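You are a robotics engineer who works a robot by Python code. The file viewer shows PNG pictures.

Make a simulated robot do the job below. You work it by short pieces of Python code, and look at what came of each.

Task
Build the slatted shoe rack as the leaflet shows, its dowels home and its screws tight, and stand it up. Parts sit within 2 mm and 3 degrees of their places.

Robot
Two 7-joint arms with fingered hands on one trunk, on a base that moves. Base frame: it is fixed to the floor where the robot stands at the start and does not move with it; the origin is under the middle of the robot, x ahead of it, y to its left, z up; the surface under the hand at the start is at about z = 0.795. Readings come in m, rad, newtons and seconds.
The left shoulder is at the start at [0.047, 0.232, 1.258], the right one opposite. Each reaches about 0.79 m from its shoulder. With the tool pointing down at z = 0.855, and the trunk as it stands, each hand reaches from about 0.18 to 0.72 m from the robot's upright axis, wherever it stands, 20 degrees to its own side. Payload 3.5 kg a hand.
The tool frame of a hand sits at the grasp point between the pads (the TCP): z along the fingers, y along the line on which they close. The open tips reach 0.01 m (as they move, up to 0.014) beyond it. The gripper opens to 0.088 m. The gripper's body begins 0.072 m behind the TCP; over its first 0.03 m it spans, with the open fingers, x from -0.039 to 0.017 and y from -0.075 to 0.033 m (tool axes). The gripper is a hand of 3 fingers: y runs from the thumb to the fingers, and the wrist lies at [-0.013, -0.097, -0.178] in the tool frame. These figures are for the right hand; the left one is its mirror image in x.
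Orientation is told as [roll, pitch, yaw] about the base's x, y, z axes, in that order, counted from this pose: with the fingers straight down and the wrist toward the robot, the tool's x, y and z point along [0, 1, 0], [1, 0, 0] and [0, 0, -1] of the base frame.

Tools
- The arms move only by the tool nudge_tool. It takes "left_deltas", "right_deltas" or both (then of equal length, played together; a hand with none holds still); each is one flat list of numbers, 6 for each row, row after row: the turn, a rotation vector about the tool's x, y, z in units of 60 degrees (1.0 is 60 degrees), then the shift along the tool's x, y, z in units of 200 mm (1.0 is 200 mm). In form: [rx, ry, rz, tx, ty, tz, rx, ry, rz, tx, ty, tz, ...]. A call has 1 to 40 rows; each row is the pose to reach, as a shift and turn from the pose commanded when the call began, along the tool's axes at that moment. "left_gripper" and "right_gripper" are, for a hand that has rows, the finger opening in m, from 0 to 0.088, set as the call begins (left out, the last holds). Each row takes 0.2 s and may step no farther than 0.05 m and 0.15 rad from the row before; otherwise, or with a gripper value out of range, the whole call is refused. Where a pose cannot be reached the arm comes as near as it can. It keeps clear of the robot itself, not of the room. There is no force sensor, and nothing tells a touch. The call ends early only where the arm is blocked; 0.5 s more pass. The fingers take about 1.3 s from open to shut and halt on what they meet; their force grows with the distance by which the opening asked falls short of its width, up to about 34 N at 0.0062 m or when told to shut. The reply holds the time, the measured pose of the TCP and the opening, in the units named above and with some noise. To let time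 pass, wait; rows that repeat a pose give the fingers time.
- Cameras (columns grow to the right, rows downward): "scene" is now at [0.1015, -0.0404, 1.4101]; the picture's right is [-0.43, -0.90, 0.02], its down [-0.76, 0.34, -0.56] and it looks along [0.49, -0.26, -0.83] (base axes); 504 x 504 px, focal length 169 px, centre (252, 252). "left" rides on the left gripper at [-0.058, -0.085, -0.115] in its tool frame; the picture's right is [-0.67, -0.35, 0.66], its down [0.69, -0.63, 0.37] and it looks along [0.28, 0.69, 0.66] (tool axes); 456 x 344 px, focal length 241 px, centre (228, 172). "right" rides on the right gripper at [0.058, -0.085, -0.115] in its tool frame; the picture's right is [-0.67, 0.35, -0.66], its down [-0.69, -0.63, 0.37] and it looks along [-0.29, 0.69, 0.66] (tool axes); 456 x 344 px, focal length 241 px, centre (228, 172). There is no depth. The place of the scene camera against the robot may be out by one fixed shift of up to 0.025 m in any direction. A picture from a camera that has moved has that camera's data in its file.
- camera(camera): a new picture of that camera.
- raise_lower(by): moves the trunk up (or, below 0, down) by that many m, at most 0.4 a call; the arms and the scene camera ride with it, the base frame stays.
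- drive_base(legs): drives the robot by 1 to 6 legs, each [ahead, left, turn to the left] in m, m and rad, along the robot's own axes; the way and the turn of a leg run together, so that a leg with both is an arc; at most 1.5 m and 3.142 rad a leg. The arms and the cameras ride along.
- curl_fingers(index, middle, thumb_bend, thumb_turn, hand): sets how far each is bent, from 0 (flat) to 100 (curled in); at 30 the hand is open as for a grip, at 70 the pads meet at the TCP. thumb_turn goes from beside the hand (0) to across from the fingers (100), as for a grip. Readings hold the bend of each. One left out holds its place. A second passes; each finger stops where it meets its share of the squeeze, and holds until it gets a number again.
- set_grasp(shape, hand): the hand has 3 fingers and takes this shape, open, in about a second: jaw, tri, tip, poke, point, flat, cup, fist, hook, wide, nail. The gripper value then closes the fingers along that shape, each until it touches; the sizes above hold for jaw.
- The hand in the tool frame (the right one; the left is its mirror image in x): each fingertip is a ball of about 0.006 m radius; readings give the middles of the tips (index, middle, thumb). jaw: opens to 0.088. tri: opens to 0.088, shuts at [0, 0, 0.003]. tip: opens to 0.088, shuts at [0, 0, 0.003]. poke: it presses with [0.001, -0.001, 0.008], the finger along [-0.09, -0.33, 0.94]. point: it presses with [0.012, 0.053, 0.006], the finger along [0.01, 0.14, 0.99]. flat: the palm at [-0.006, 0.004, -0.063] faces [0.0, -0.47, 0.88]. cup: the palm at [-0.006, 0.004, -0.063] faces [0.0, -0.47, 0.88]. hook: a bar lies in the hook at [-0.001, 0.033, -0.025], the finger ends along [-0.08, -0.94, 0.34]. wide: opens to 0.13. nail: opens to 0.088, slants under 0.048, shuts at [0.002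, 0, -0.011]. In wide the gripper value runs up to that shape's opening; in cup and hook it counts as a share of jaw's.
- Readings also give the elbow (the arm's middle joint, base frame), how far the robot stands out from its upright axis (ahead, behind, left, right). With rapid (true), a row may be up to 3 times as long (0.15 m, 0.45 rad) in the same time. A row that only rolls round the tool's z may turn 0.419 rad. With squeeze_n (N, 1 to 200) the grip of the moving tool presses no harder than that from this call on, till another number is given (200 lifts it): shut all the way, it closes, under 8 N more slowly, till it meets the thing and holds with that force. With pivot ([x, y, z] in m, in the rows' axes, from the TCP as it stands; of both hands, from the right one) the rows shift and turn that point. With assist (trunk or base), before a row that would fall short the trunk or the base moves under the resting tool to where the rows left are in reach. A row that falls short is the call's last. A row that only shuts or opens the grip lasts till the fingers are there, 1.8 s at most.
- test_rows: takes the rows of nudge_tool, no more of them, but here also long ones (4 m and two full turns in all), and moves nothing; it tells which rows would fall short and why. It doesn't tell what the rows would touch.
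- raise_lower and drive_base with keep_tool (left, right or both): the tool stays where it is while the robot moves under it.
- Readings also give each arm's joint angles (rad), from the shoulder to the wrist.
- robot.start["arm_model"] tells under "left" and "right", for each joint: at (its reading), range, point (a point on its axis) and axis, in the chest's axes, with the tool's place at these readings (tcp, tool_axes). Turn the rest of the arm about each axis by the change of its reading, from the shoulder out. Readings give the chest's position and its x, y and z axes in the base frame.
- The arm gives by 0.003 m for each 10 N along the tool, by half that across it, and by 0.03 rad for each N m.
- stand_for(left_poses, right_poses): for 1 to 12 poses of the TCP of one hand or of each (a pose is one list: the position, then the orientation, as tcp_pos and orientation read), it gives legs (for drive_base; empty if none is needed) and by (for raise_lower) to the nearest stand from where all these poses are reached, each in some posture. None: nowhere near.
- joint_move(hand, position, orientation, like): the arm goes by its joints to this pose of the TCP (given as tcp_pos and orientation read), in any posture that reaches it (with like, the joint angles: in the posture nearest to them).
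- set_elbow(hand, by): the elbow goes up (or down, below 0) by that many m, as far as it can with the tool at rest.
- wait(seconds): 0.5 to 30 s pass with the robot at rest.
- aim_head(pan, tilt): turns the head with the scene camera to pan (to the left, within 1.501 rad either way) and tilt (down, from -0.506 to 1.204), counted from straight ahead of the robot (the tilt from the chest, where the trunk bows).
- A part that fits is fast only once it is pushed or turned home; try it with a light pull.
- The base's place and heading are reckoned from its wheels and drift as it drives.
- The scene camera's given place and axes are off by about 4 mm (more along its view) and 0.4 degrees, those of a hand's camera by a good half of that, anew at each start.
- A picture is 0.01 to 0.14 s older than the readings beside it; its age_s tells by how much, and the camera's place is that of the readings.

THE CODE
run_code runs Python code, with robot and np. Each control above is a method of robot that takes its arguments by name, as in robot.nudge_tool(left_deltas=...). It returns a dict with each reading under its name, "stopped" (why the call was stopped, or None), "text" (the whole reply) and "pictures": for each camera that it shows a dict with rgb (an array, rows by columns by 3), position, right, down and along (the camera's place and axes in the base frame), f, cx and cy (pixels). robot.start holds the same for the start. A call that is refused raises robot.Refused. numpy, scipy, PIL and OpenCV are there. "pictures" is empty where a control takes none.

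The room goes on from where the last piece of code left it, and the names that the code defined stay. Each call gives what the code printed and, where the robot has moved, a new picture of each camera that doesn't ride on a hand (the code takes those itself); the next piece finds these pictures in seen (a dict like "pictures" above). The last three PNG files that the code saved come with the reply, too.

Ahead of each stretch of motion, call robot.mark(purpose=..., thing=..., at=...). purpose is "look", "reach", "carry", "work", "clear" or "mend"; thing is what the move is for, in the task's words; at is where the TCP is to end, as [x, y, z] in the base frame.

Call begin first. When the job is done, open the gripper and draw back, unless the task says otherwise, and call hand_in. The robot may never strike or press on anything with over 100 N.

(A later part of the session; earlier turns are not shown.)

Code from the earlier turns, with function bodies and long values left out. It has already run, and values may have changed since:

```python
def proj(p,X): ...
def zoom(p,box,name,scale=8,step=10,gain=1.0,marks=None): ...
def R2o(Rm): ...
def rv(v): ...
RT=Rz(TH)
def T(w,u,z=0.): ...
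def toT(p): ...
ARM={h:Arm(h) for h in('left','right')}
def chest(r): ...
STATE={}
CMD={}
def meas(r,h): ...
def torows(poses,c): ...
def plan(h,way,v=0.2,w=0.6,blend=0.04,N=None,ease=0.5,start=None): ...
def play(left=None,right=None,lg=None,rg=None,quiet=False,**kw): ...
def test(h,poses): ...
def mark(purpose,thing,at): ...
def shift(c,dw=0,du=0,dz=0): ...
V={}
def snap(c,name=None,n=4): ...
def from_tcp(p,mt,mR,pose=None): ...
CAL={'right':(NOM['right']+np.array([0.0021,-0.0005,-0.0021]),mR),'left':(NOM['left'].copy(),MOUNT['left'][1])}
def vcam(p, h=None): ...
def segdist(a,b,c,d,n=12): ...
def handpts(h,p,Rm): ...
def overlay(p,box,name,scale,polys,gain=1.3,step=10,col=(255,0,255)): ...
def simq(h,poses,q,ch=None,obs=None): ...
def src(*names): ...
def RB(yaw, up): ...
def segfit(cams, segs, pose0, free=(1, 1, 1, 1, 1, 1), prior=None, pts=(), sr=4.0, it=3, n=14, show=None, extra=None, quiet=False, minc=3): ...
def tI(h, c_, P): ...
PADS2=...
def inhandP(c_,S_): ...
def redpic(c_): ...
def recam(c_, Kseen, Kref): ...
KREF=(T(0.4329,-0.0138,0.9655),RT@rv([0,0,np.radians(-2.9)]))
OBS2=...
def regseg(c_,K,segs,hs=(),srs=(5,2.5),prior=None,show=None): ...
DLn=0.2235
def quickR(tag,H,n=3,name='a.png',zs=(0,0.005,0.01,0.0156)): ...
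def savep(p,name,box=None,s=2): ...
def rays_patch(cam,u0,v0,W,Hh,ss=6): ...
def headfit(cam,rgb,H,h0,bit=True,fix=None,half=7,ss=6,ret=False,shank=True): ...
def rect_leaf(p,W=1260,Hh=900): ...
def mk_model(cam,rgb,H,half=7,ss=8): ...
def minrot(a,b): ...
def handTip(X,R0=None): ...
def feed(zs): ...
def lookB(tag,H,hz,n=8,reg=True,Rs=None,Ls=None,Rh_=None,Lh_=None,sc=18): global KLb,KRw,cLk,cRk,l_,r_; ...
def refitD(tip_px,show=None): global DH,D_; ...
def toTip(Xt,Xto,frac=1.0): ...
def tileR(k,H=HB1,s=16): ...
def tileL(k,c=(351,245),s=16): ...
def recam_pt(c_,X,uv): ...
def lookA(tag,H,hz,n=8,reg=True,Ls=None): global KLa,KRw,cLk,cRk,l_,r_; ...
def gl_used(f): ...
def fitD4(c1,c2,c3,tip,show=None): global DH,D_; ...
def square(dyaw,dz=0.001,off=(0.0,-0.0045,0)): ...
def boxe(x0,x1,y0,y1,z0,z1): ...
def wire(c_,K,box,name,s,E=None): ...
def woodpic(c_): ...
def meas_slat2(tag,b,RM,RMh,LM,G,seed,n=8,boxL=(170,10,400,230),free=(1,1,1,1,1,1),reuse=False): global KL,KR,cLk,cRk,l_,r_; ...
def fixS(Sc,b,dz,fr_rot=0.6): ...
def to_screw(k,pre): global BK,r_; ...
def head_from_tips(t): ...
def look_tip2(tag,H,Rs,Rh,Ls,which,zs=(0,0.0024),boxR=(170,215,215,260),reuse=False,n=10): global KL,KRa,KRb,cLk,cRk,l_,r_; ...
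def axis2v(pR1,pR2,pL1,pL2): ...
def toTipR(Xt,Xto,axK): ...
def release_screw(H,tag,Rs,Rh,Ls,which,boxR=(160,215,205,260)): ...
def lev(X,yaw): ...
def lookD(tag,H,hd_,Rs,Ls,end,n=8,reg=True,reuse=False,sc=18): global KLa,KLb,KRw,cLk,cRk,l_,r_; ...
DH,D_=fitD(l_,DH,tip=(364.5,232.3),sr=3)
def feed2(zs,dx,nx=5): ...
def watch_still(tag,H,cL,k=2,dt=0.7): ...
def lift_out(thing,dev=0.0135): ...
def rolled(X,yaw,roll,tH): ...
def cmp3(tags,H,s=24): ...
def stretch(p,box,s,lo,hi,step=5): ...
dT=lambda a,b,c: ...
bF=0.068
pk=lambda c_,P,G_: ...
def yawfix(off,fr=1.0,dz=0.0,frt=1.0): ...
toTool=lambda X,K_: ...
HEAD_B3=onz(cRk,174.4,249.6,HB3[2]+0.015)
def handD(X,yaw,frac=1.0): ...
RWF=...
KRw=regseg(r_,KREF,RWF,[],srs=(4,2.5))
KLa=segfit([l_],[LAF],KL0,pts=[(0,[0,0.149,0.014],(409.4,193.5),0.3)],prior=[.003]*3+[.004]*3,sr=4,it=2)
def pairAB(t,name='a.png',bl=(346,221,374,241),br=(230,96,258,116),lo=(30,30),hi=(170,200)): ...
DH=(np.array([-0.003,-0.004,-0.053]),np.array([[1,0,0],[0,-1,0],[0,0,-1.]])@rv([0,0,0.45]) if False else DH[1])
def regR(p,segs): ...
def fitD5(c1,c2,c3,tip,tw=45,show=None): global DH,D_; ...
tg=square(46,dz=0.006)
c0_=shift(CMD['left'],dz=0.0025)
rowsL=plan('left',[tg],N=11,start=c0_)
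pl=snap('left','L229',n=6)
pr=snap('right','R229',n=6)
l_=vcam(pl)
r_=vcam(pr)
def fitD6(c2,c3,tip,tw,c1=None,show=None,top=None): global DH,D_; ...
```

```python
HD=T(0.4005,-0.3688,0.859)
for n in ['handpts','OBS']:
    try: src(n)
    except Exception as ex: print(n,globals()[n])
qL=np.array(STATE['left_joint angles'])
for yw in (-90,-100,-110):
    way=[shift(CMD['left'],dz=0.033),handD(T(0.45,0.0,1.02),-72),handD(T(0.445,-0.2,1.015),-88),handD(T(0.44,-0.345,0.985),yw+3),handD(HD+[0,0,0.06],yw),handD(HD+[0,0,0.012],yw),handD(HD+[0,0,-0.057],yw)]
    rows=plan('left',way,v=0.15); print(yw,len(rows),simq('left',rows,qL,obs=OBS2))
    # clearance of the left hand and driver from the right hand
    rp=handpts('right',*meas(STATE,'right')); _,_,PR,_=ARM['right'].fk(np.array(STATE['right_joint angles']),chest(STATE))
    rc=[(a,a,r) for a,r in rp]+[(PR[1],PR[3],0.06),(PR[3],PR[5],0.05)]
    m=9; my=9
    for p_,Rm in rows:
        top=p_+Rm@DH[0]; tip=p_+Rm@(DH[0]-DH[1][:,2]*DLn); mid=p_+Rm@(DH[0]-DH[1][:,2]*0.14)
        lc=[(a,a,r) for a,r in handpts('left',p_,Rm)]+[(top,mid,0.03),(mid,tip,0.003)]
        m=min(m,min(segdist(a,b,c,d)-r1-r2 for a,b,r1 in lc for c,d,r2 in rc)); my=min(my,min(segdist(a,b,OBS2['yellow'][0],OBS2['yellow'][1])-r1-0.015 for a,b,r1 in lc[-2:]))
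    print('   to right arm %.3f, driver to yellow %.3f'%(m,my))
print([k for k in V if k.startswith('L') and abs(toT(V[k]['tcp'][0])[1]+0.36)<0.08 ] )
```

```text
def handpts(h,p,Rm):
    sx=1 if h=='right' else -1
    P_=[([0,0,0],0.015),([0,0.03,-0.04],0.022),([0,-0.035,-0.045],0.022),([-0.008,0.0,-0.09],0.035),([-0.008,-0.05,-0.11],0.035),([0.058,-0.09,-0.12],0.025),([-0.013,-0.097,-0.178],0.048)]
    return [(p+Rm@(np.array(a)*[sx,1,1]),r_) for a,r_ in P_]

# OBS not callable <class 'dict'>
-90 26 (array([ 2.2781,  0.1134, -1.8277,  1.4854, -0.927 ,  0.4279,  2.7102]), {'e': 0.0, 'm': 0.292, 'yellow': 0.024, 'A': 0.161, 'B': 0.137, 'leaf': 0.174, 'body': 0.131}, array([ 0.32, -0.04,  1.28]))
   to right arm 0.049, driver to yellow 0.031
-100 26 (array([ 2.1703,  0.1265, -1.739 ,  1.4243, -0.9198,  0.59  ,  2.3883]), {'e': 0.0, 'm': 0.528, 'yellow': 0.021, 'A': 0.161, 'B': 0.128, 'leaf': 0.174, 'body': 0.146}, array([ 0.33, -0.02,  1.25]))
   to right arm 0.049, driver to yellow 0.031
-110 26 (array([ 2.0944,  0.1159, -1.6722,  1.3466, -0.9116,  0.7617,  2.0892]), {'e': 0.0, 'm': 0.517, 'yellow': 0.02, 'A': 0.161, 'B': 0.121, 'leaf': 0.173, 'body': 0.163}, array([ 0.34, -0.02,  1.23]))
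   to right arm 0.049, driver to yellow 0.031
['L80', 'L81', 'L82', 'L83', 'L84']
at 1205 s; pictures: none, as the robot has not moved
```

```python
for k in ['L80','L81','L82','L83','L84']:
    p=V[k]; print(k,toT(p['tcp'][0]).round(4),np.degrees(R2o(RT.T@p['tcp'][1])).round(1),p['base'],p['tips'].round(4).tolist())
zoom(V['L84'],(0,0,456,344),'a.png',scale=3,step=20,gain=1.2,marks=proj(vcam(V['L84']),[HD])); zoom(V['L81'],(0,0,456,344),'b.png',scale=3,step=20,gain=1.2,marks=proj(vcam(V['L81']),[HD]))
```

```text
L80 [ 0.4252 -0.3411  1.0691] [ -0.2   0.6 -81.5] [-0.0373, -0.1826, -0.135] [[-0.0077, 0.0306, 0.004], [0.0066, 0.0309, 0.0018], [-0.0005, -0.0317, 0.0031]]
L81 [ 0.4023 -0.3667  1.0356] [ -0.2   0.1 -89.2] [-0.0372, -0.1824, -0.133] [[-0.0087, 0.0415, 0.0042], [0.0067, 0.0408, 0.0033], [-0.0004, -0.041, 0.0028]]
L82 [ 0.4028 -0.3705  0.9777] [ -0.1   0.1 -89.5] [-0.0372, -0.1824, -0.133] [[-0.0087, 0.0415, 0.0042], [0.0067, 0.0408, 0.0033], [-0.0004, -0.041, 0.0028]]
L83 [ 0.4003 -0.368   0.9772] [ -0.2   0.1 -89.3] [-0.0372, -0.1824, -0.133] [[-0.0079, 0.0228, 0.0032], [0.0063, 0.0258, 0.0037], [-0.0003, -0.0295, 0.0025]]
L84 [ 0.4017 -0.3697  1.0612] [  0.3   1.9 -89.3] [-0.0372, -0.1824, -0.133] [[-0.008, 0.022, 0.0035], [0.0083, 0.023, 0.0032], [0.0016, -0.0272, 0.0019]]
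at 1205 s; pictures: a.png, b.png
```

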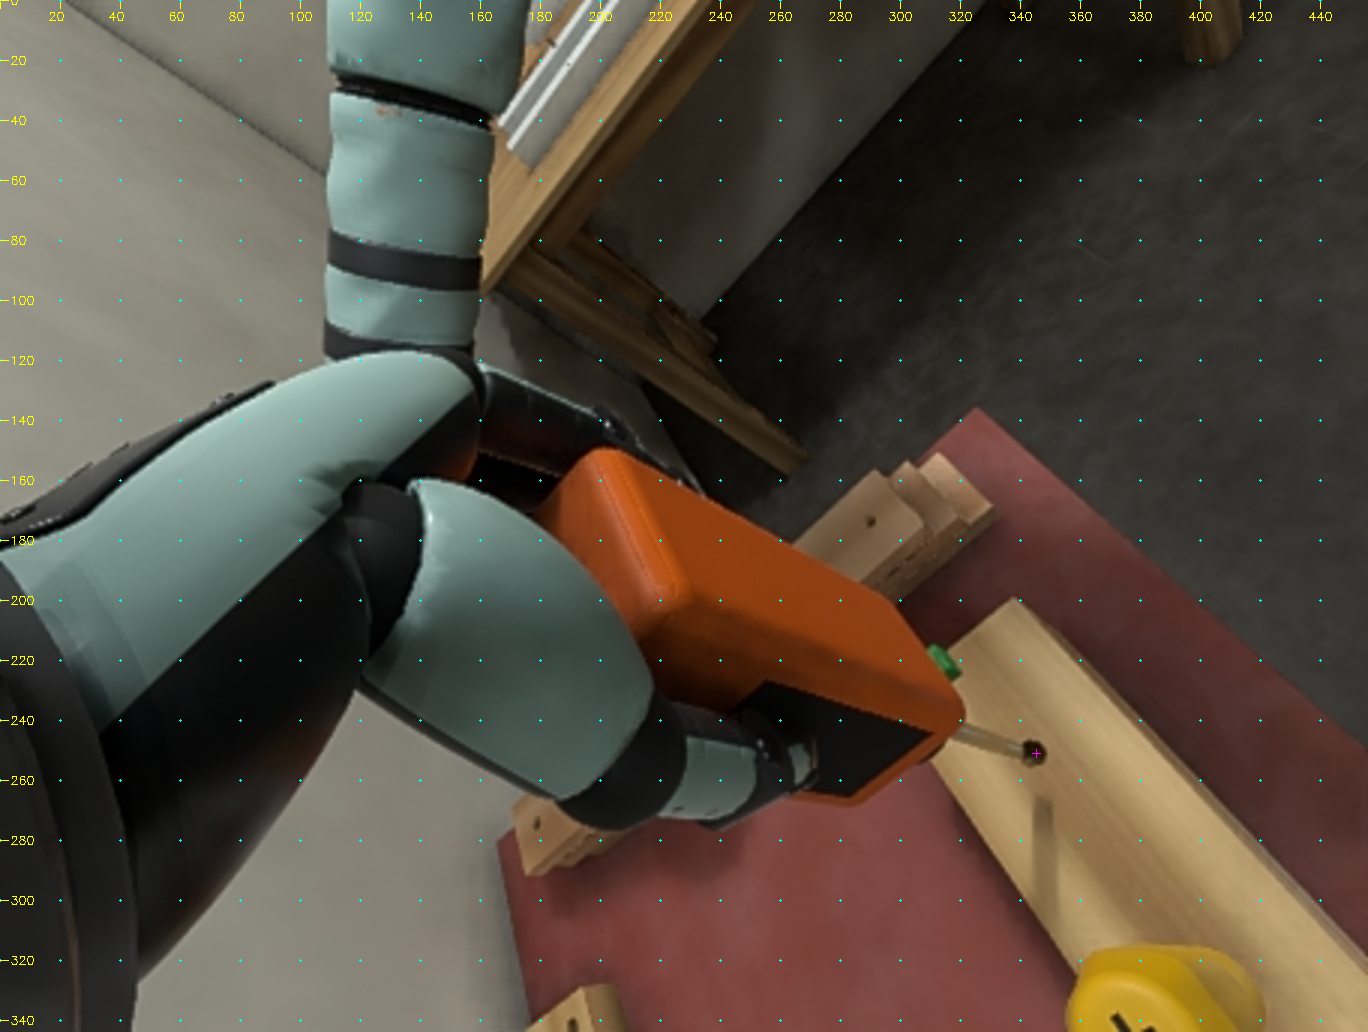

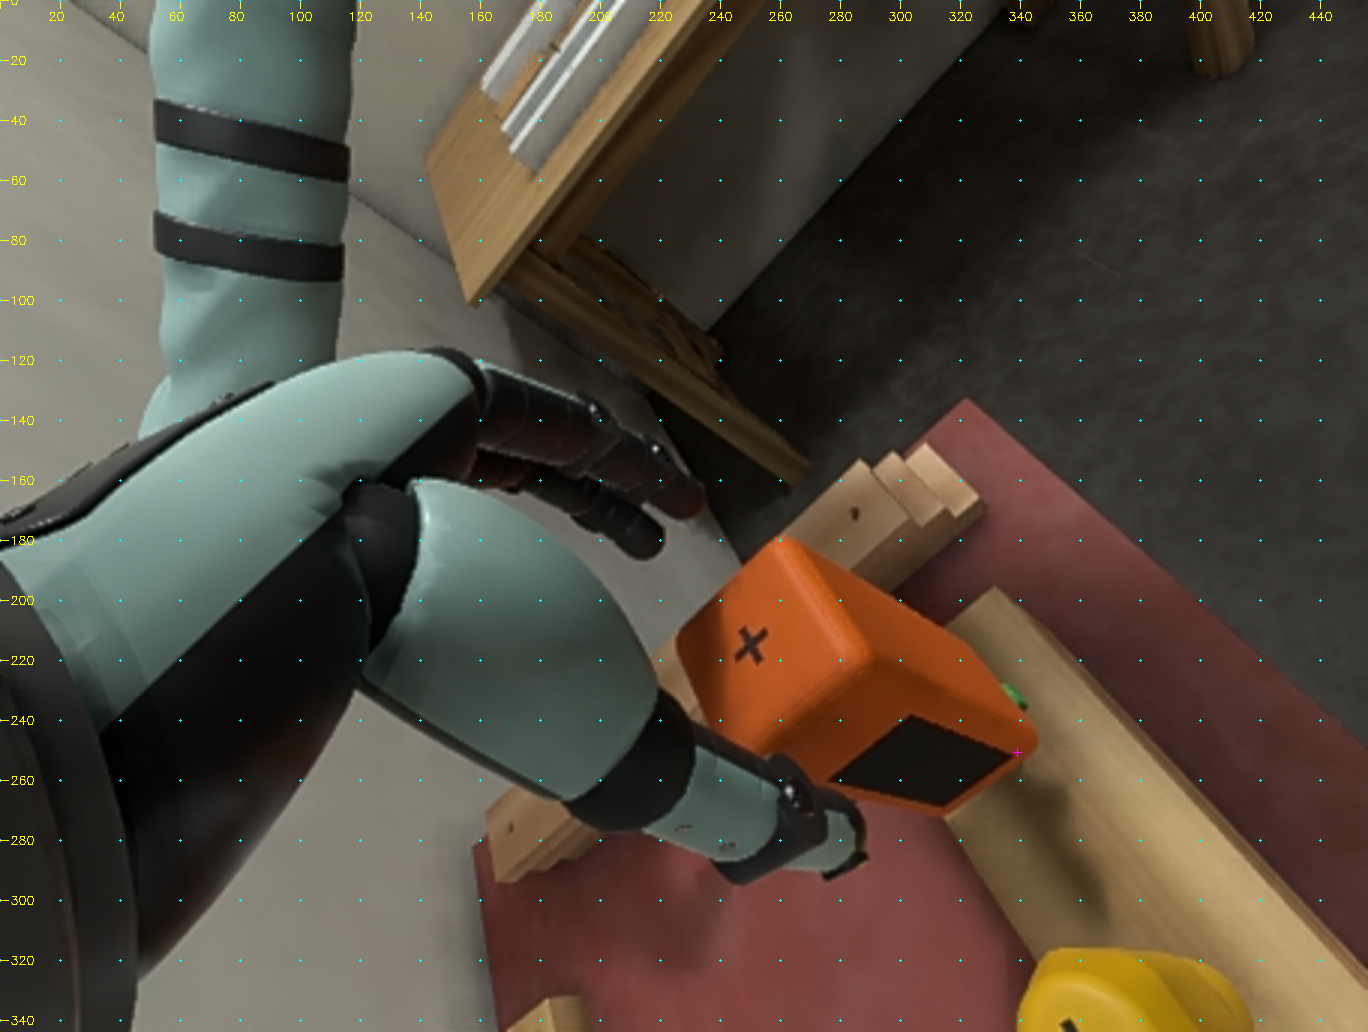

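```python
c0_=CMD['left']
play(left=[c0_,c0_,c0_,shift(c0_,dz=0.003),shift(c0_,dz=0.007)],squeeze_n=9); print(STATE['left_fingertips'])
pl=snap('left','L230',n=6); l_=vcam(pl); zoom(l_,(200,170,360,290),'a.png',scale=8,gain=2.0)
```

```text
left t=1206.6 T [0.5112 0.1261 1.1435] rpy [  0.1  -0.1 -56.7] dev mm [-0.2 -0.5 -0.6] deg [-0.14  0.19 -0.27] grip 0.0311 elb [0.18 0.28 1.31] q [ 2.24  1.34 -1.89  1.5  -0.99  1.27  2.02] 
[[-0.0051, 0.0165, 0.0029], [0.0095, 0.0243, 0.0048], [-0.0075, -0.0231, 0.003]]
at 1207 s; pictures: scene, a.png
```

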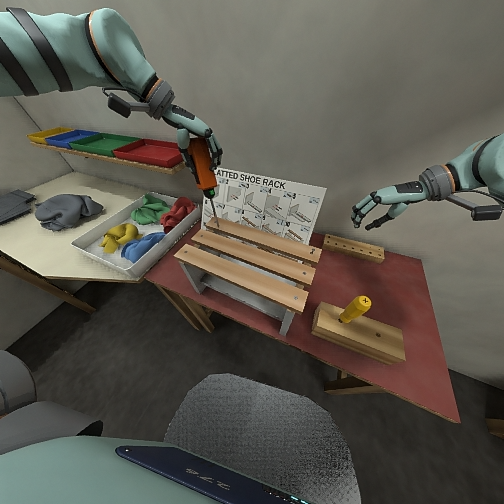

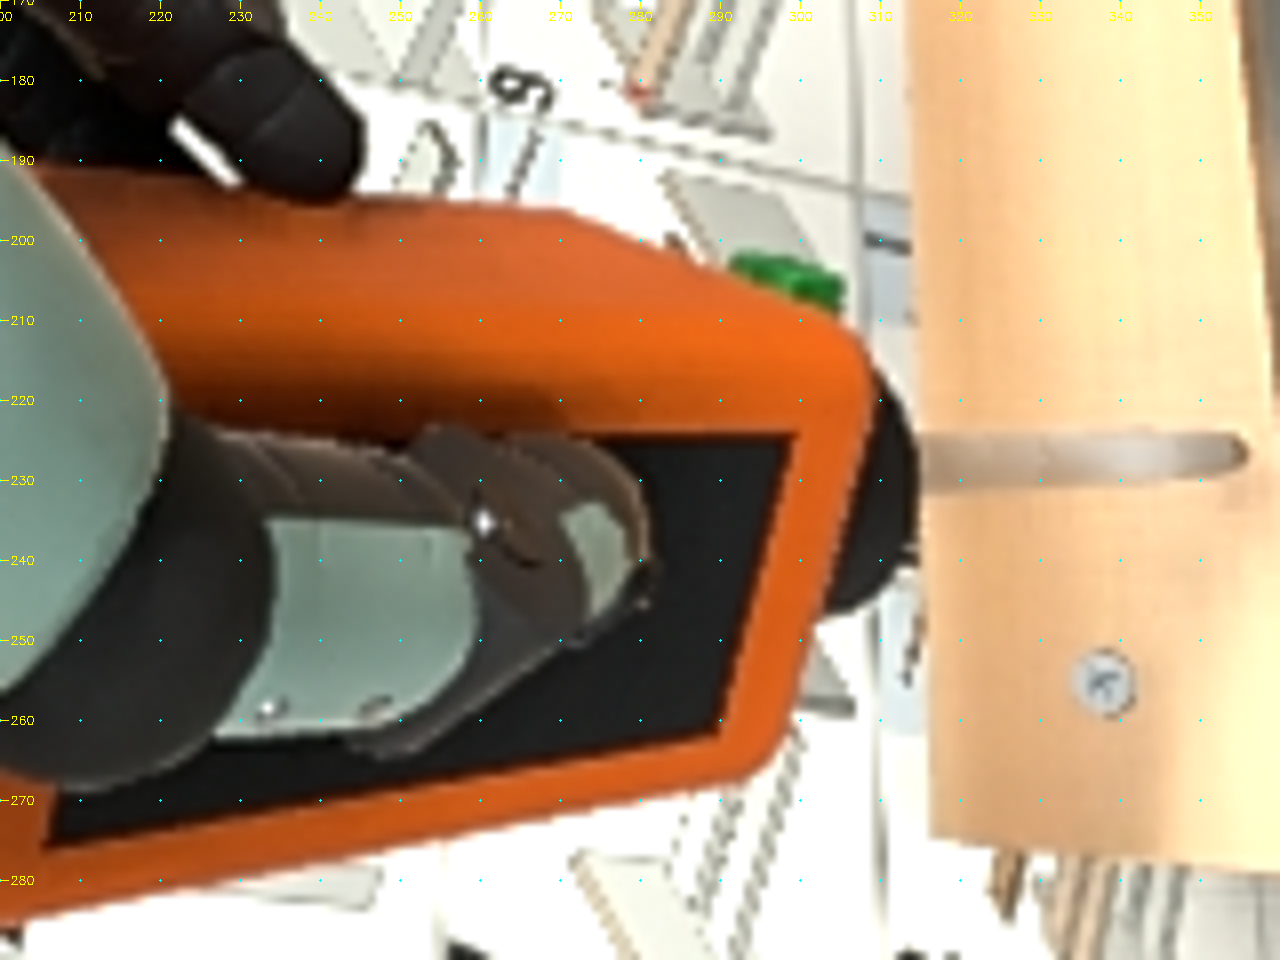

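```python
pr=snap('right','R230',n=6); r_=vcam(pr)
def fitD7(P,tw,show=None,prior=[.012,.006,.004,.25,.25,.5]):
    global DH,D_
    names={'c1':[-0.0126,0.0213,-0.0301],'c2':[-0.0126,0.0213,-0.095],'c3':[0.0126,0.0213,-0.095],'c4':[0.0126,0.0213,-0.0301],'tip':[0,0,-DLn]}
    D=inhandP(l_,DH); t0=np.degrees(np.arctan2(-DH[1][1,0],DH[1][0,0])); best=None
    for s in (1,-1):
        D1=(D[0],D[1]@rv([0,0,s*np.radians(tw-t0)])); i1=tI('left',l_,D1); t1=np.degrees(np.arctan2(-i1[1][1,0],i1[1][0,0]))
        if best is None or abs(t1-tw)<best[0]: best=(abs(t1-tw),D1)
    P3=[(0,names[k],v,0.4) for k,v in P.items()]
    D=segfit([l_],[[]],best[1],pts=P3,prior=prior,it=1,quiet=True); D=segfit([l_],[[]],D,pts=P3,prior=[.006,.003,.003,.1,.1,.3],it=1)
    D_=D; DH=tI('left',l_,D); print('top in tool',DH[0].round(4),'axis in tool',(-DH[1][:,2]).round(3),'twist %.1f'%np.degrees(np.arctan2(-DH[1][1,0],DH[1][0,0])),'axis T',(RT.T@D[1][:,2]).round(3),'tip T',toT(D[0]-D[1][:,2]*DLn).round(4))
    tips=np.array(STATE['left_fingertips']); print('tips in driver frame',[(DH[1].T@(t-DH[0])).round(4).tolist() for t in tips])
    if show: overlay(l_,(170,130,380,300),show,6,pk(l_,D,[(names['c1'],names['c2']),(names['c2'],names['c3']),(names['c3'],names['c4']),([0,0,-0.14],[0,0,-DLn])]),step=20)
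fitD7({'c2':(299.5,224.2),'c3':(289.7,261.7),'c4':(205.5,276.0),'tip':(356.0,226.4)},28,show='a.png')
zoom(r_,(205,0,375,130),'b.png',scale=7,gain=1.4,marks=proj(recam(r_,KRw,KREF),[D_[0],D_[0]-D_[1][:,2]*DLn]))
```

```text
fit T [0.5299 0.1493 1.1974] d mm [ 0.2 -0.  -0.2] deg [-0.02  0.05 -0.01] sd [0.88 0.33 0.94 0.21 0.32 0.89] |  | pts [[-0.1, 0.3], [0.4, -0.2], [-0.1, -0.0], [-0.1, -0.0]]
top in tool [ 0.0285 -0.0091 -0.0539] axis in tool [-0.279  0.069  0.958] twist 29.5 axis T [0.194 0.211 0.958] tip T [0.4865 0.1022 0.9833]
tips in driver frame [[-0.0245, -0.0109, -0.0655], [-0.0154, -0.0247, -0.0638], [-0.0077, 0.025, -0.0636]]
at 1207 s; pictures: a.png, b.png
```

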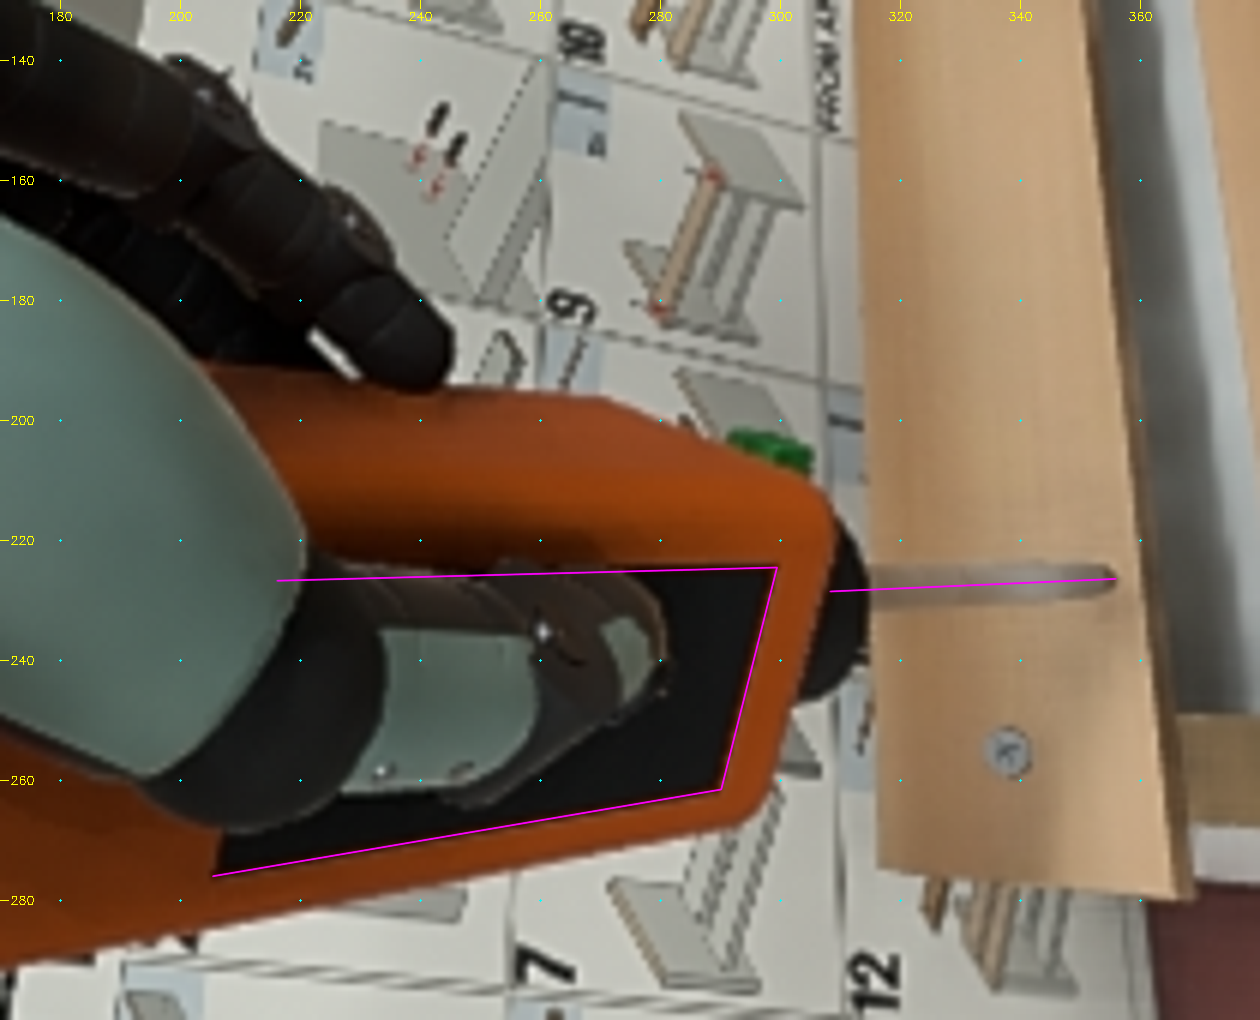

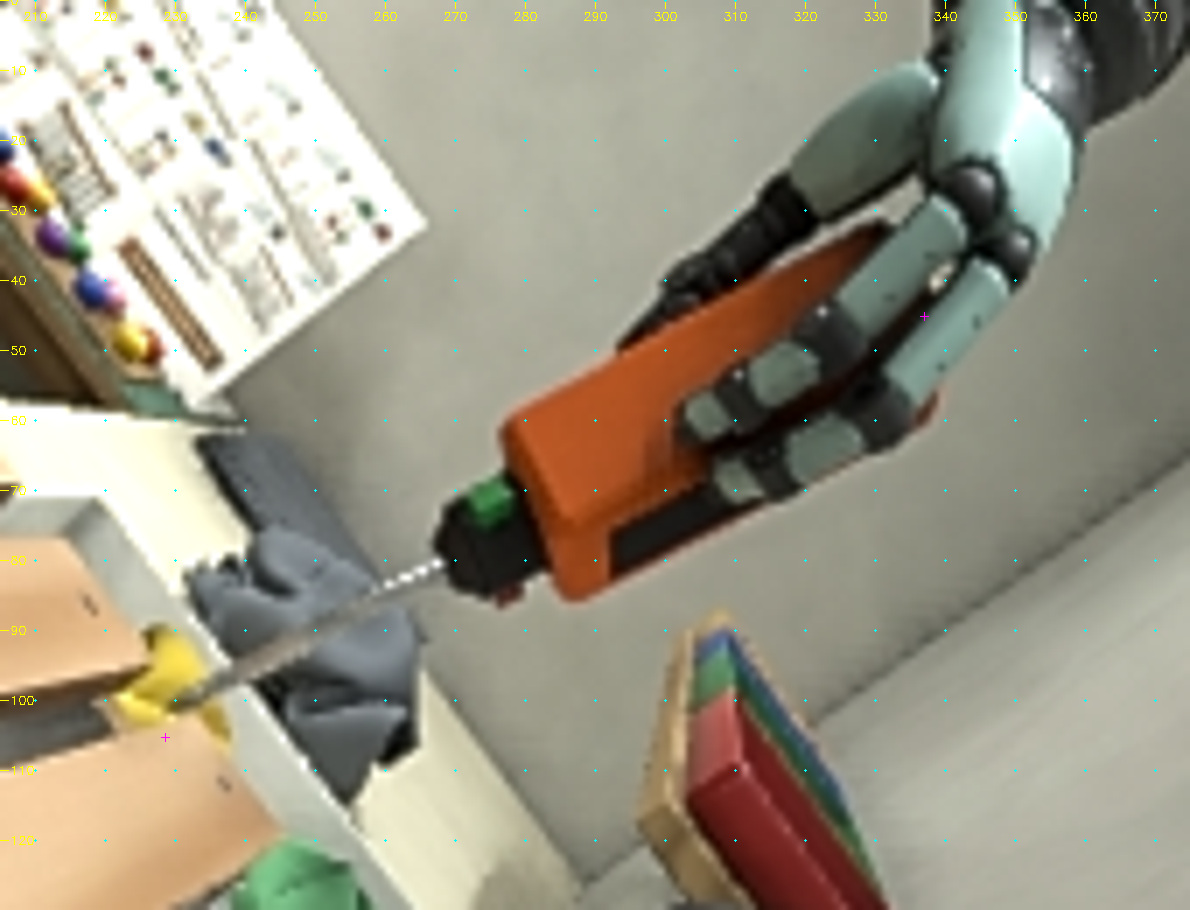

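```python
KRw=regseg(r_,KRw,RWF,[],srs=(4,2.5)); cRk=recam(r_,KRw,KREF)
LAF2=[([0.044,-0.03,0.014],[0.044,0.09,0.014]),([0.092,0.0,0.014],[0.092,0.08,0.014]),([0.048,0.17,0.014],[0.088,0.17,0.014]),([0.024,0.0,0.014],[0.024,0.13,0.014]),([-0.024,0.03,0.014],[-0.024,0.13,0.014]),([0.027,0.14,0],[0.041,0.14,0],4)]
K_=segfit([l_],[LAF2],KLa,pts=[(0,[bF,0.149,0.014],(338.0,255.3),0.3)],prior=[.0015,.0015,.001]+[.003]*3,sr=3)
cRl=recam(r_,KRw,K_)   # right camera in the left arm's frame
names={'c2':[-0.0126,0.0213,-0.095],'c3':[0.0126,0.0213,-0.095],'c4':[0.0126,0.0213,-0.0301],'tip':[0,0,-DLn]}
P={'c2':(299.5,224.2),'c3':(289.7,261.7),'c4':(205.5,276.0),'tip':(356.0,226.4)}
pts=[(0,names[k],v,0.4) for k,v in P.items()]+[(1,names['tip'],(228.8,101.6),0.3),(1,[-0.0126,-0.0213,-0.095],(291.8,76.8),0.5),(1,[0.0126,-0.0213,-0.095],(292.3,83.3),0.7)]
D=segfit([l_,cRl],[[],[]],D_,pts=pts,prior=[.01,.006,.01,.1,.1,.3],it=1); D_=D; DH=tI('left',l_,D)
print('top',DH[0],'axis',-DH[1][:,2],'twist',np.degrees(np.arctan2(-DH[1][1,0],DH[1][0,0])),'tip T',toT(D[0]-D[1][:,2]*DLn)); print([(DH[1].T@(t-DH[0])).round(4).tolist() for t in np.array(STATE['left_fingertips'])])
def clearR(rows,Rpose=None):
    Rpose=Rpose or meas(STATE,'right'); q,_=ARM['right'].ik(*Rpose,chest(STATE),np.array(STATE['right_joint angles']),null=0)
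    rp=handpts('right',*Rpose); _,_,PR,_=ARM['right'].fk(q,chest(STATE)); rc=[(a,a,r) for a,r in rp]+[(PR[1],PR[3],0.06),(PR[3],PR[5],0.05)]; m=9; my=9
    for p_,Rm in rows:
        top=p_+Rm@DH[0]; tip=p_+Rm@(DH[0]-DH[1][:,2]*DLn); mid=p_+Rm@(DH[0]-DH[1][:,2]*0.14)
        lc=[(a,a,r) for a,r in handpts('left',p_,Rm)]+[(top,mid,0.03),(mid,tip,0.003)]
        m=min(m,min(segdist(a,b,c,d)-r1-r2 for a,b,r1 in lc for c,d,r2 in rc)); my=min(my,min(segdist(a,b,OBS2['yellow'][0],OBS2['yellow'][1])-r1-0.015 for a,b,r1 in lc[-2:]))
    return round(m,3),round(my,3)
yw=-112
way=[handD(toT(D[0]-D[1][:,2]*DLn)@RT.T*0+ (D[0]-D[1][:,2]*DLn)+[0,0,0.03],-59,0),handD(T(0.43,0.0,1.025),-70,0),handD(T(0.42,-0.2,1.025),-90,0),handD(T(0.41,-0.355,1.015),yw+5,0),handD(HD+dT(0,-0.003,0.07),yw,0),handD(HD+[0,0,0.018],yw,0)]
rows=plan('left',way,v=0.16); print(len(rows),simq('left',rows,qL,obs=OBS2),clearR(rows)); test('left',rows)
print([toT(p+Rm@(DH[0]-DH[1][:,2]*DLn)).round(3).tolist() for p,Rm in rows]); print(toT(rows[-1][0]))
```

```text
fit T [ 0.4314 -0.0161  0.9653] d mm [ 0.  0. -0.] deg [ 0. -0. -0.] sd [0.19 0.19 0.23 0.04 0.07 0.07] | 0:14 0.20/0.12 0:14 -0.20/0.27 0:14 -0.00/0.13 0:14 0.10/0.06 0:6 -0.20/0.04 0:14 -0.10/0.08 0:14 -0.35/0.41 0:8 0.15/0.09 0:5 0.21/0.08 | pts []
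fit T [ 0.4338 -0.0152  0.9652] d mm [ 0.3 -0.7 -1. ] deg [ 0.03  0.1  -0.01] sd [0.12 0.13 0.42 0.16 0.19 0.06] | 0:14 -0.15/0.10 0:14 -0.05/0.16 0:14 -0.15/0.35 0:14 0.15/0.12 0:14 -0.01/0.04 0:4 0.45/0.05 | pts [[0.1, 0.4]]
fit T [0.5297 0.1494 1.1977] d mm [-0.2  0.1  0.3] deg [0.07 0.07 0.29] sd [0.56 0.32 0.58 0.19 0.27 0.8 ] |  | pts [[-0.1, 0.1], [0.6, -0.2], [-0.2, 0.0], [0.1, 0.0], [-0.3, 2.2], [0.5, -0.3], [0.8, -0.0]]
top [ 0.0284 -0.0093 -0.0542] axis [-0.2788  0.0689  0.9579] twist 29.830949759142896 tip T [0.4863 0.1024 0.9836]
[[-0.0244, -0.011, -0.0658], [-0.0155, -0.0249, -0.0641], [-0.0075, 0.0248, -0.0638]]
23 (array([ 2.1549,  0.0294, -1.5957,  0.9195, -0.8401,  1.2318,  1.7484]), {'e': 0.0, 'm': 0.431, 'yellow': 0.083, 'A': 0.169, 'B': 0.184, 'leaf': 0.177, 'body': 0.219}, array([ 0.33, -0.05,  1.24])) (np.float64(0.007), np.float64(0.026))
left hand would fall short: row 18 (row 18: the arm would meet the robot's body; short by 0.01 m and 0.017 rad; another posture of the arm reaches the last pose; with assist the robot looks for a place from which the rows are in reach)
left fingertips at the last pose, as now bent (base frame): [[0.29, -0.495, 1.034], [0.297, -0.51, 1.032], [0.313, -0.463, 1.034]]
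[[0.487, 0.103, 0.99], [0.484, 0.099, 1.008], [0.471, 0.074, 1.017], [0.456, 0.047, 1.02], [0.442, 0.02, 1.023], [0.432, -0.009, 1.024], [0.428, -0.038, 1.025], [0.426, -0.068, 1.025], [0.425, -0.098, 1.025], [0.423, -0.128, 1.025], [0.422, -0.158, 1.025], [0.42, -0.188, 1.025], [0.419, -0.218, 1.024], [0.417, -0.248, 1.022], [0.415, -0.277, 1.02], [0.413, -0.307, 1.018], [0.411, -0.336, 1.013], [0.408, -0.357, 0.993], [0.404, -0.365, 0.963], [0.402, -0.37, 0.932], [0.401, -0.37, 0.902], [0.401, -0.369, 0.883], [0.401, -0.369, 0.877]]
[ 0.4342 -0.3759  1.0369]
at 1207 s; pictures: scene
```

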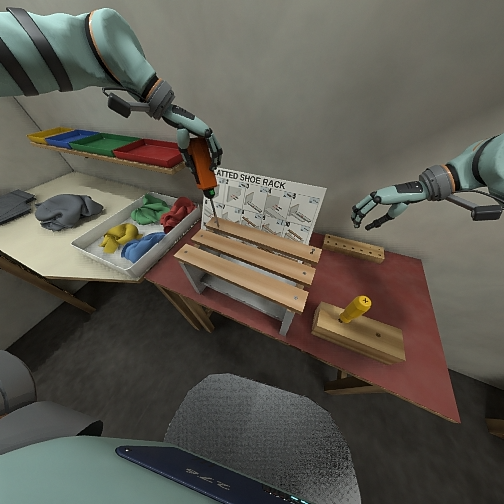

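```python
def camAt(h,pose): return from_tcp(V['R230'] if h=='right' else V['L230'],CAL[h][0],CAL[h][1],pose)
qR=np.array(STATE['right_joint angles'])
for (w,u,z,yw_,up) in [(0.52,-0.52,0.97,100,15),(0.53,-0.50,1.0,105,10),(0.55,-0.5,0.99,110,10),(0.56,-0.48,1.0,115,10),(0.58,-0.46,1.0,115,5),(0.58,-0.44,1.0,120,5),(0.60,-0.42,1.0,125,5)]:
    P_=(T(w,u,z),RB(yw_,up)); c=camAt('right',P_)
    print((w,u,z,yw_,up),'hole',proj(c,HD).round(0),'+5cm',proj(c,HD+[0,0,0.05]).round(0),'B',proj(c,HEAD_B3).round(0),'dist %.2f %.2f'%(np.linalg.norm(c['position']-HD),np.linalg.norm(c['position']-HEAD_B3)),'cam',toT(np.array(c['position'])).round(2),clearR(rows,P_),simq('right',plan('right',[P_],v=0.2),qR,obs=OBS2)[1])
```

```text
(0.52, -0.52, 0.97, 100, 15) hole [138. 125.] +5cm [161. 101.] B [278.  97.] dist 0.35 0.48 cam [ 0.48 -0.64  1.06] (np.float64(0.093), np.float64(0.026)) {'e': 0.017, 'm': 0.02, 'yellow': 0.138, 'A': 0.366, 'B': 0.11, 'leaf': 0.131, 'body': 0.358}
(0.53, -0.5, 1.0, 105, 10) hole [133. 132.] +5cm [153. 109.] B [283. 107.] dist 0.36 0.46 cam [ 0.5  -0.62  1.1 ] (np.float64(0.072), np.float64(0.026)) {'e': 0.031, 'm': 0.02, 'yellow': 0.141, 'A': 0.367, 'B': 0.11, 'leaf': 0.131, 'body': 0.358}
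(0.55, -0.5, 0.99, 110, 10) hole [140. 121.] +5cm [160.  98.] B [291. 107.] dist 0.36 0.46 cam [ 0.53 -0.62  1.09] (np.float64(0.085), np.float64(0.026)) {'e': 0.053, 'm': 0.02, 'yellow': 0.146, 'A': 0.367, 'B': 0.11, 'leaf': 0.131, 'body': 0.359}
(0.56, -0.48, 1.0, 115, 10) hole [132. 126.] +5cm [152. 103.] B [289. 120.] dist 0.37 0.45 cam [ 0.55 -0.6   1.1 ] (np.float64(0.075), np.float64(0.026)) {'e': 0.082, 'm': 0.02, 'yellow': 0.147, 'A': 0.368, 'B': 0.111, 'leaf': 0.131, 'body': 0.36}
(0.58, -0.46, 1.0, 115, 5) hole [123. 104.] +5cm [141.  80.] B [293. 101.] dist 0.36 0.43 cam [ 0.57 -0.57  1.11] (np.float64(0.077), np.float64(0.026)) {'e': 0.03, 'm': 0.02, 'yellow': 0.15, 'A': 0.367, 'B': 0.111, 'leaf': 0.13, 'body': 0.36}
(0.58, -0.44, 1.0, 120, 5) hole [122. 109.] +5cm [140.  85.] B [298. 114.] dist 0.36 0.41 cam [ 0.58 -0.55  1.11] (np.float64(0.067), np.float64(0.026)) {'e': 0.044, 'm': 0.02, 'yellow': 0.15, 'A': 0.368, 'B': 0.111, 'leaf': 0.13, 'body': 0.361}
(0.6, -0.42, 1.0, 125, 5) hole [116.  99.] +5cm [133.  74.] B [296. 115.] dist 0.36 0.40 cam [ 0.61 -0.53  1.11] (np.float64(0.063), np.float64(0.026)) {'e': 0.065, 'm': 0.02, 'yellow': 0.152, 'A': 0.367, 'B': 0.111, 'leaf': 0.129, 'body': 0.362}
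at 1207 s; pictures: none, as the robot has not moved
```

```python
res=[]
for w in (0.52,0.56,0.60,0.64):
  for u in (-0.44,-0.48,-0.52):
    for z in (0.94,0.99):
      for yw_ in (90,100,110):
        for up in (5,15,25):
            P_=(T(w,u,z),RB(yw_,up)); c=camAt('right',P_); h_=proj(c,HD); h5=proj(c,HD+[0,0,0.05]); b_=proj(c,HEAD_B3)
            if not(25<h_[0]<185 and 25<h5[1] and h_[1]<300 and 20<b_[1]<(122 if b_[0]>270 else 135) and b_[0]<400): continue
            if toT(np.array(c['position']))[2]<1.03: continue
            sq=simq('right',plan('right',[P_],N=5),qR,obs=OBS2)[1]
            if sq['m']<0.12 or sq['e']>0.002: continue
            cl=clearR(rows[12:],P_)[0]
            if cl<0.05: continue
            res.append((round(float(np.linalg.norm(c['position']-HEAD_B3)),3),(w,u,z,yw_,up),h_.round(0).tolist(),b_.round(0).tolist(),sq['m'],float(cl),toT(np.array(c['position'])).round(2).tolist()))
for r in sorted(res)[:20]: print(r)
```

```text
(0.383, (0.56, -0.44, 0.94, 100, 5), [94.0, 76.0], [301.0, 44.0], 0.221, 0.072, [0.52, -0.54, 1.05])
(0.384, (0.56, -0.44, 0.99, 90, 5), [45.0, 105.0], [250.0, 42.0], 0.229, 0.061, [0.5, -0.54, 1.1])
(0.389, (0.56, -0.44, 0.94, 90, 15), [40.0, 85.0], [251.0, 41.0], 0.181, 0.078, [0.5, -0.55, 1.03])
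(0.391, (0.56, -0.44, 0.94, 110, 5), [124.0, 84.0], [322.0, 73.0], 0.129, 0.069, [0.54, -0.55, 1.05])
(0.393, (0.56, -0.44, 0.99, 100, 5), [78.0, 106.0], [272.0, 69.0], 0.13, 0.059, [0.52, -0.54, 1.1])
(0.398, (0.6, -0.44, 0.99, 100, 5), [52.0, 75.0], [256.0, 46.0], 0.131, 0.095, [0.56, -0.54, 1.1])
(0.414, (0.52, -0.48, 0.94, 90, 5), [123.0, 91.0], [299.0, 35.0], 0.219, 0.064, [0.46, -0.58, 1.05])
(0.422, (0.52, -0.48, 0.94, 100, 5), [148.0, 100.0], [320.0, 66.0], 0.143, 0.061, [0.48, -0.58, 1.05])
(0.423, (0.56, -0.48, 0.94, 100, 5), [124.0, 70.0], [306.0, 43.0], 0.149, 0.091, [0.52, -0.58, 1.05])
(0.423, (0.56, -0.48, 0.99, 90, 5), [76.0, 91.0], [256.0, 37.0], 0.15, 0.081, [0.5, -0.58, 1.1])
(0.424, (0.52, -0.48, 0.99, 90, 5), [105.0, 118.0], [272.0, 59.0], 0.121, 0.053, [0.46, -0.58, 1.1])
(0.454, (0.52, -0.52, 0.94, 90, 5), [144.0, 80.0], [301.0, 30.0], 0.131, 0.094, [0.46, -0.62, 1.05])
at 1207 s; pictures: none, as the robot has not moved
```

```python
import dis
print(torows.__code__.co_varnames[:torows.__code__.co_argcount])
watchD=(T(0.56,-0.44,0.94),RB(100,5))
rowsL=rows; rowsR=plan('right',[(T(0.575,-0.36,1.01),RB(100,10)),watchD],N=12); rowsR=rowsR+[rowsR[-1]]*(len(rowsL)-12)
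def tr(h,poses):
    a=torows.__code__.co_varnames[:torows.__code__.co_argcount]
    try: return torows(CMD[h],poses)
    except Exception: return torows(poses,CMD[h])
r=robot.test_rows(left_deltas=tr('left',rowsL),right_deltas=tr('right',rowsR)); print(r['text'][:600])
print(simq('right',rowsR,qR,obs=OBS2), [clearR([a],b)[0] for a,b in zip(rowsL,rowsR)])
```

```text
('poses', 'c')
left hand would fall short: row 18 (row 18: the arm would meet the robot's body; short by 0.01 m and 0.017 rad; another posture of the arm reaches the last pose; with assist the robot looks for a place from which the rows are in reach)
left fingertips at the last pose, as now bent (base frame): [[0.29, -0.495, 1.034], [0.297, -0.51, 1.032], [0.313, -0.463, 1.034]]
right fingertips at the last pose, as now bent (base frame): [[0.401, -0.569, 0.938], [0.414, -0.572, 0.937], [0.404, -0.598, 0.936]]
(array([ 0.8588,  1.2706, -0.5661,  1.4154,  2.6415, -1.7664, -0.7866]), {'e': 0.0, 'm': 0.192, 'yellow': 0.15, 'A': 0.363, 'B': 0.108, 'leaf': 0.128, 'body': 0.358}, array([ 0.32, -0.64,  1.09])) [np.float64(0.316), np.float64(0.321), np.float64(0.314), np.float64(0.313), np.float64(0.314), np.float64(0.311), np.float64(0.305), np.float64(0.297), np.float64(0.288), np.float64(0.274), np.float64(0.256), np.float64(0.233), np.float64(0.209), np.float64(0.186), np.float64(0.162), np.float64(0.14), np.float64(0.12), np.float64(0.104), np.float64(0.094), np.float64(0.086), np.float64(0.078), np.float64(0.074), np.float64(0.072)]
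at 1207 s; pictures: scene
```

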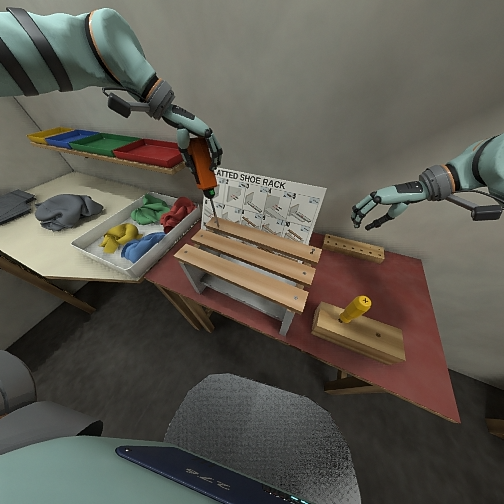

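```python
print(STATE['robot x, y, heading'], toT(rowsL[17][0]), toT(rowsL[16][0]))
for yw,dw in ((-112,0),(-100,0),(-85,0),(-112,-0.03),(-112,-0.06)):
    way2=way[:3]+[handD(T(0.41+dw,-0.355,1.015),yw+5,0),handD(HD+dT(dw,-0.003,0.07),yw,0),handD(HD+dT(dw,0,0.018),yw,0)]
    rr=plan('left',way2,v=0.16); r=robot.test_rows(left_deltas=tr('left',rr)); print(yw,dw,r['text'].split('\n')[0][:200])
```

```text
[-0.0372, -0.1824, -0.133] [ 0.4418 -0.3619  1.1528] [ 0.4451 -0.3388  1.1733]
-112 0 left hand would fall short: row 18 (row 18: the arm would meet the robot's body; short by 0.01 m and 0.017 rad; another posture of the arm reaches the last pose; with assist the robot looks for a plac
-100 0 every row is in reach
-85 0 every row is in reach
-112 -0.03 every row is in reach
-112 -0.06 every row is in reach
at 1207 s; pictures: scene
```

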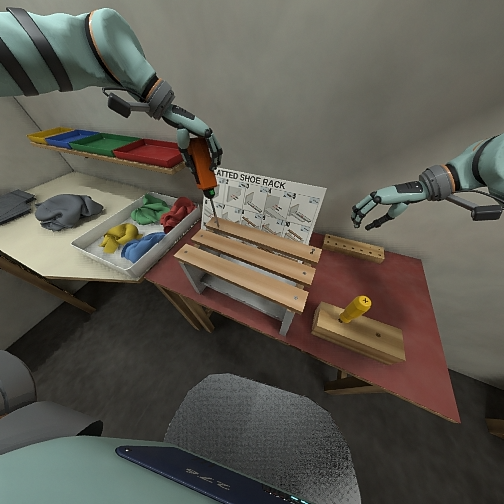

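```python
yw=-101
way=way[:3]+[handD(T(0.41,-0.355,1.015),yw+4,0),handD(HD+dT(0,-0.003,0.07),yw,0),handD(HD+[0,0,0.02],yw,0)]
rowsL=plan('left',way,v=0.15); n=len(rowsL)
rowsR=plan('right',[(T(0.575,-0.36,1.01),RB(100,10)),watchD],N=12); rowsR=rowsR+[rowsR[-1]]*(n-12)
r=robot.test_rows(left_deltas=tr('left',rowsL),right_deltas=tr('right',rowsR)); print(n,r['text'].split('\n')[0])
assert 'every row' in r['text']
mark('mend','power driver',way[-1][0])
play(left=rowsL,right=rowsR); print(STATE['left_fingertips'])
pl=snap('left','L231',n=4); pr=snap('right','R231',n=4); l_=vcam(pl); r_=vcam(pr)
zoom(l_,(170,130,400,320),'a.png',scale=5,gain=1.7,marks=proj(l_,[HD])); zoom(r_,(0,0,340,200),'b.png',scale=4,gain=1.3,step=20,marks=proj(r_,[HD]))
```

```text
24 every row is in reach
left t=1212.4 T [ 0.4353 -0.3685  1.0394] rpy [   0.1    0.3 -101. ] dev mm [0.3 0.8 0.5] deg [ 0.27 -0.11  0.03] grip 0.0297 elb [ 0.33 -0.02  1.26] q [ 2.18  0.15 -1.59  1.14 -0.9   1.03  2.1 ] 
right t=1212.4 T [ 0.5589 -0.4387  0.9407] rpy [ -0.2  -5.  100. ] dev mm [-1.1  1.3  0.7] deg [ 0.08 -0.22 -0.06] grip 0.0165 elb [ 0.32 -0.64  1.09] q [ 0.85  1.28 -0.54  1.45  2.64 -1.76 -0.76] 
[[-0.0066, 0.0169, 0.0036], [0.0095, 0.0243, 0.0048], [-0.0075, -0.0231, 0.003]]
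at 1212 s; pictures: scene, a.png, b.png
```

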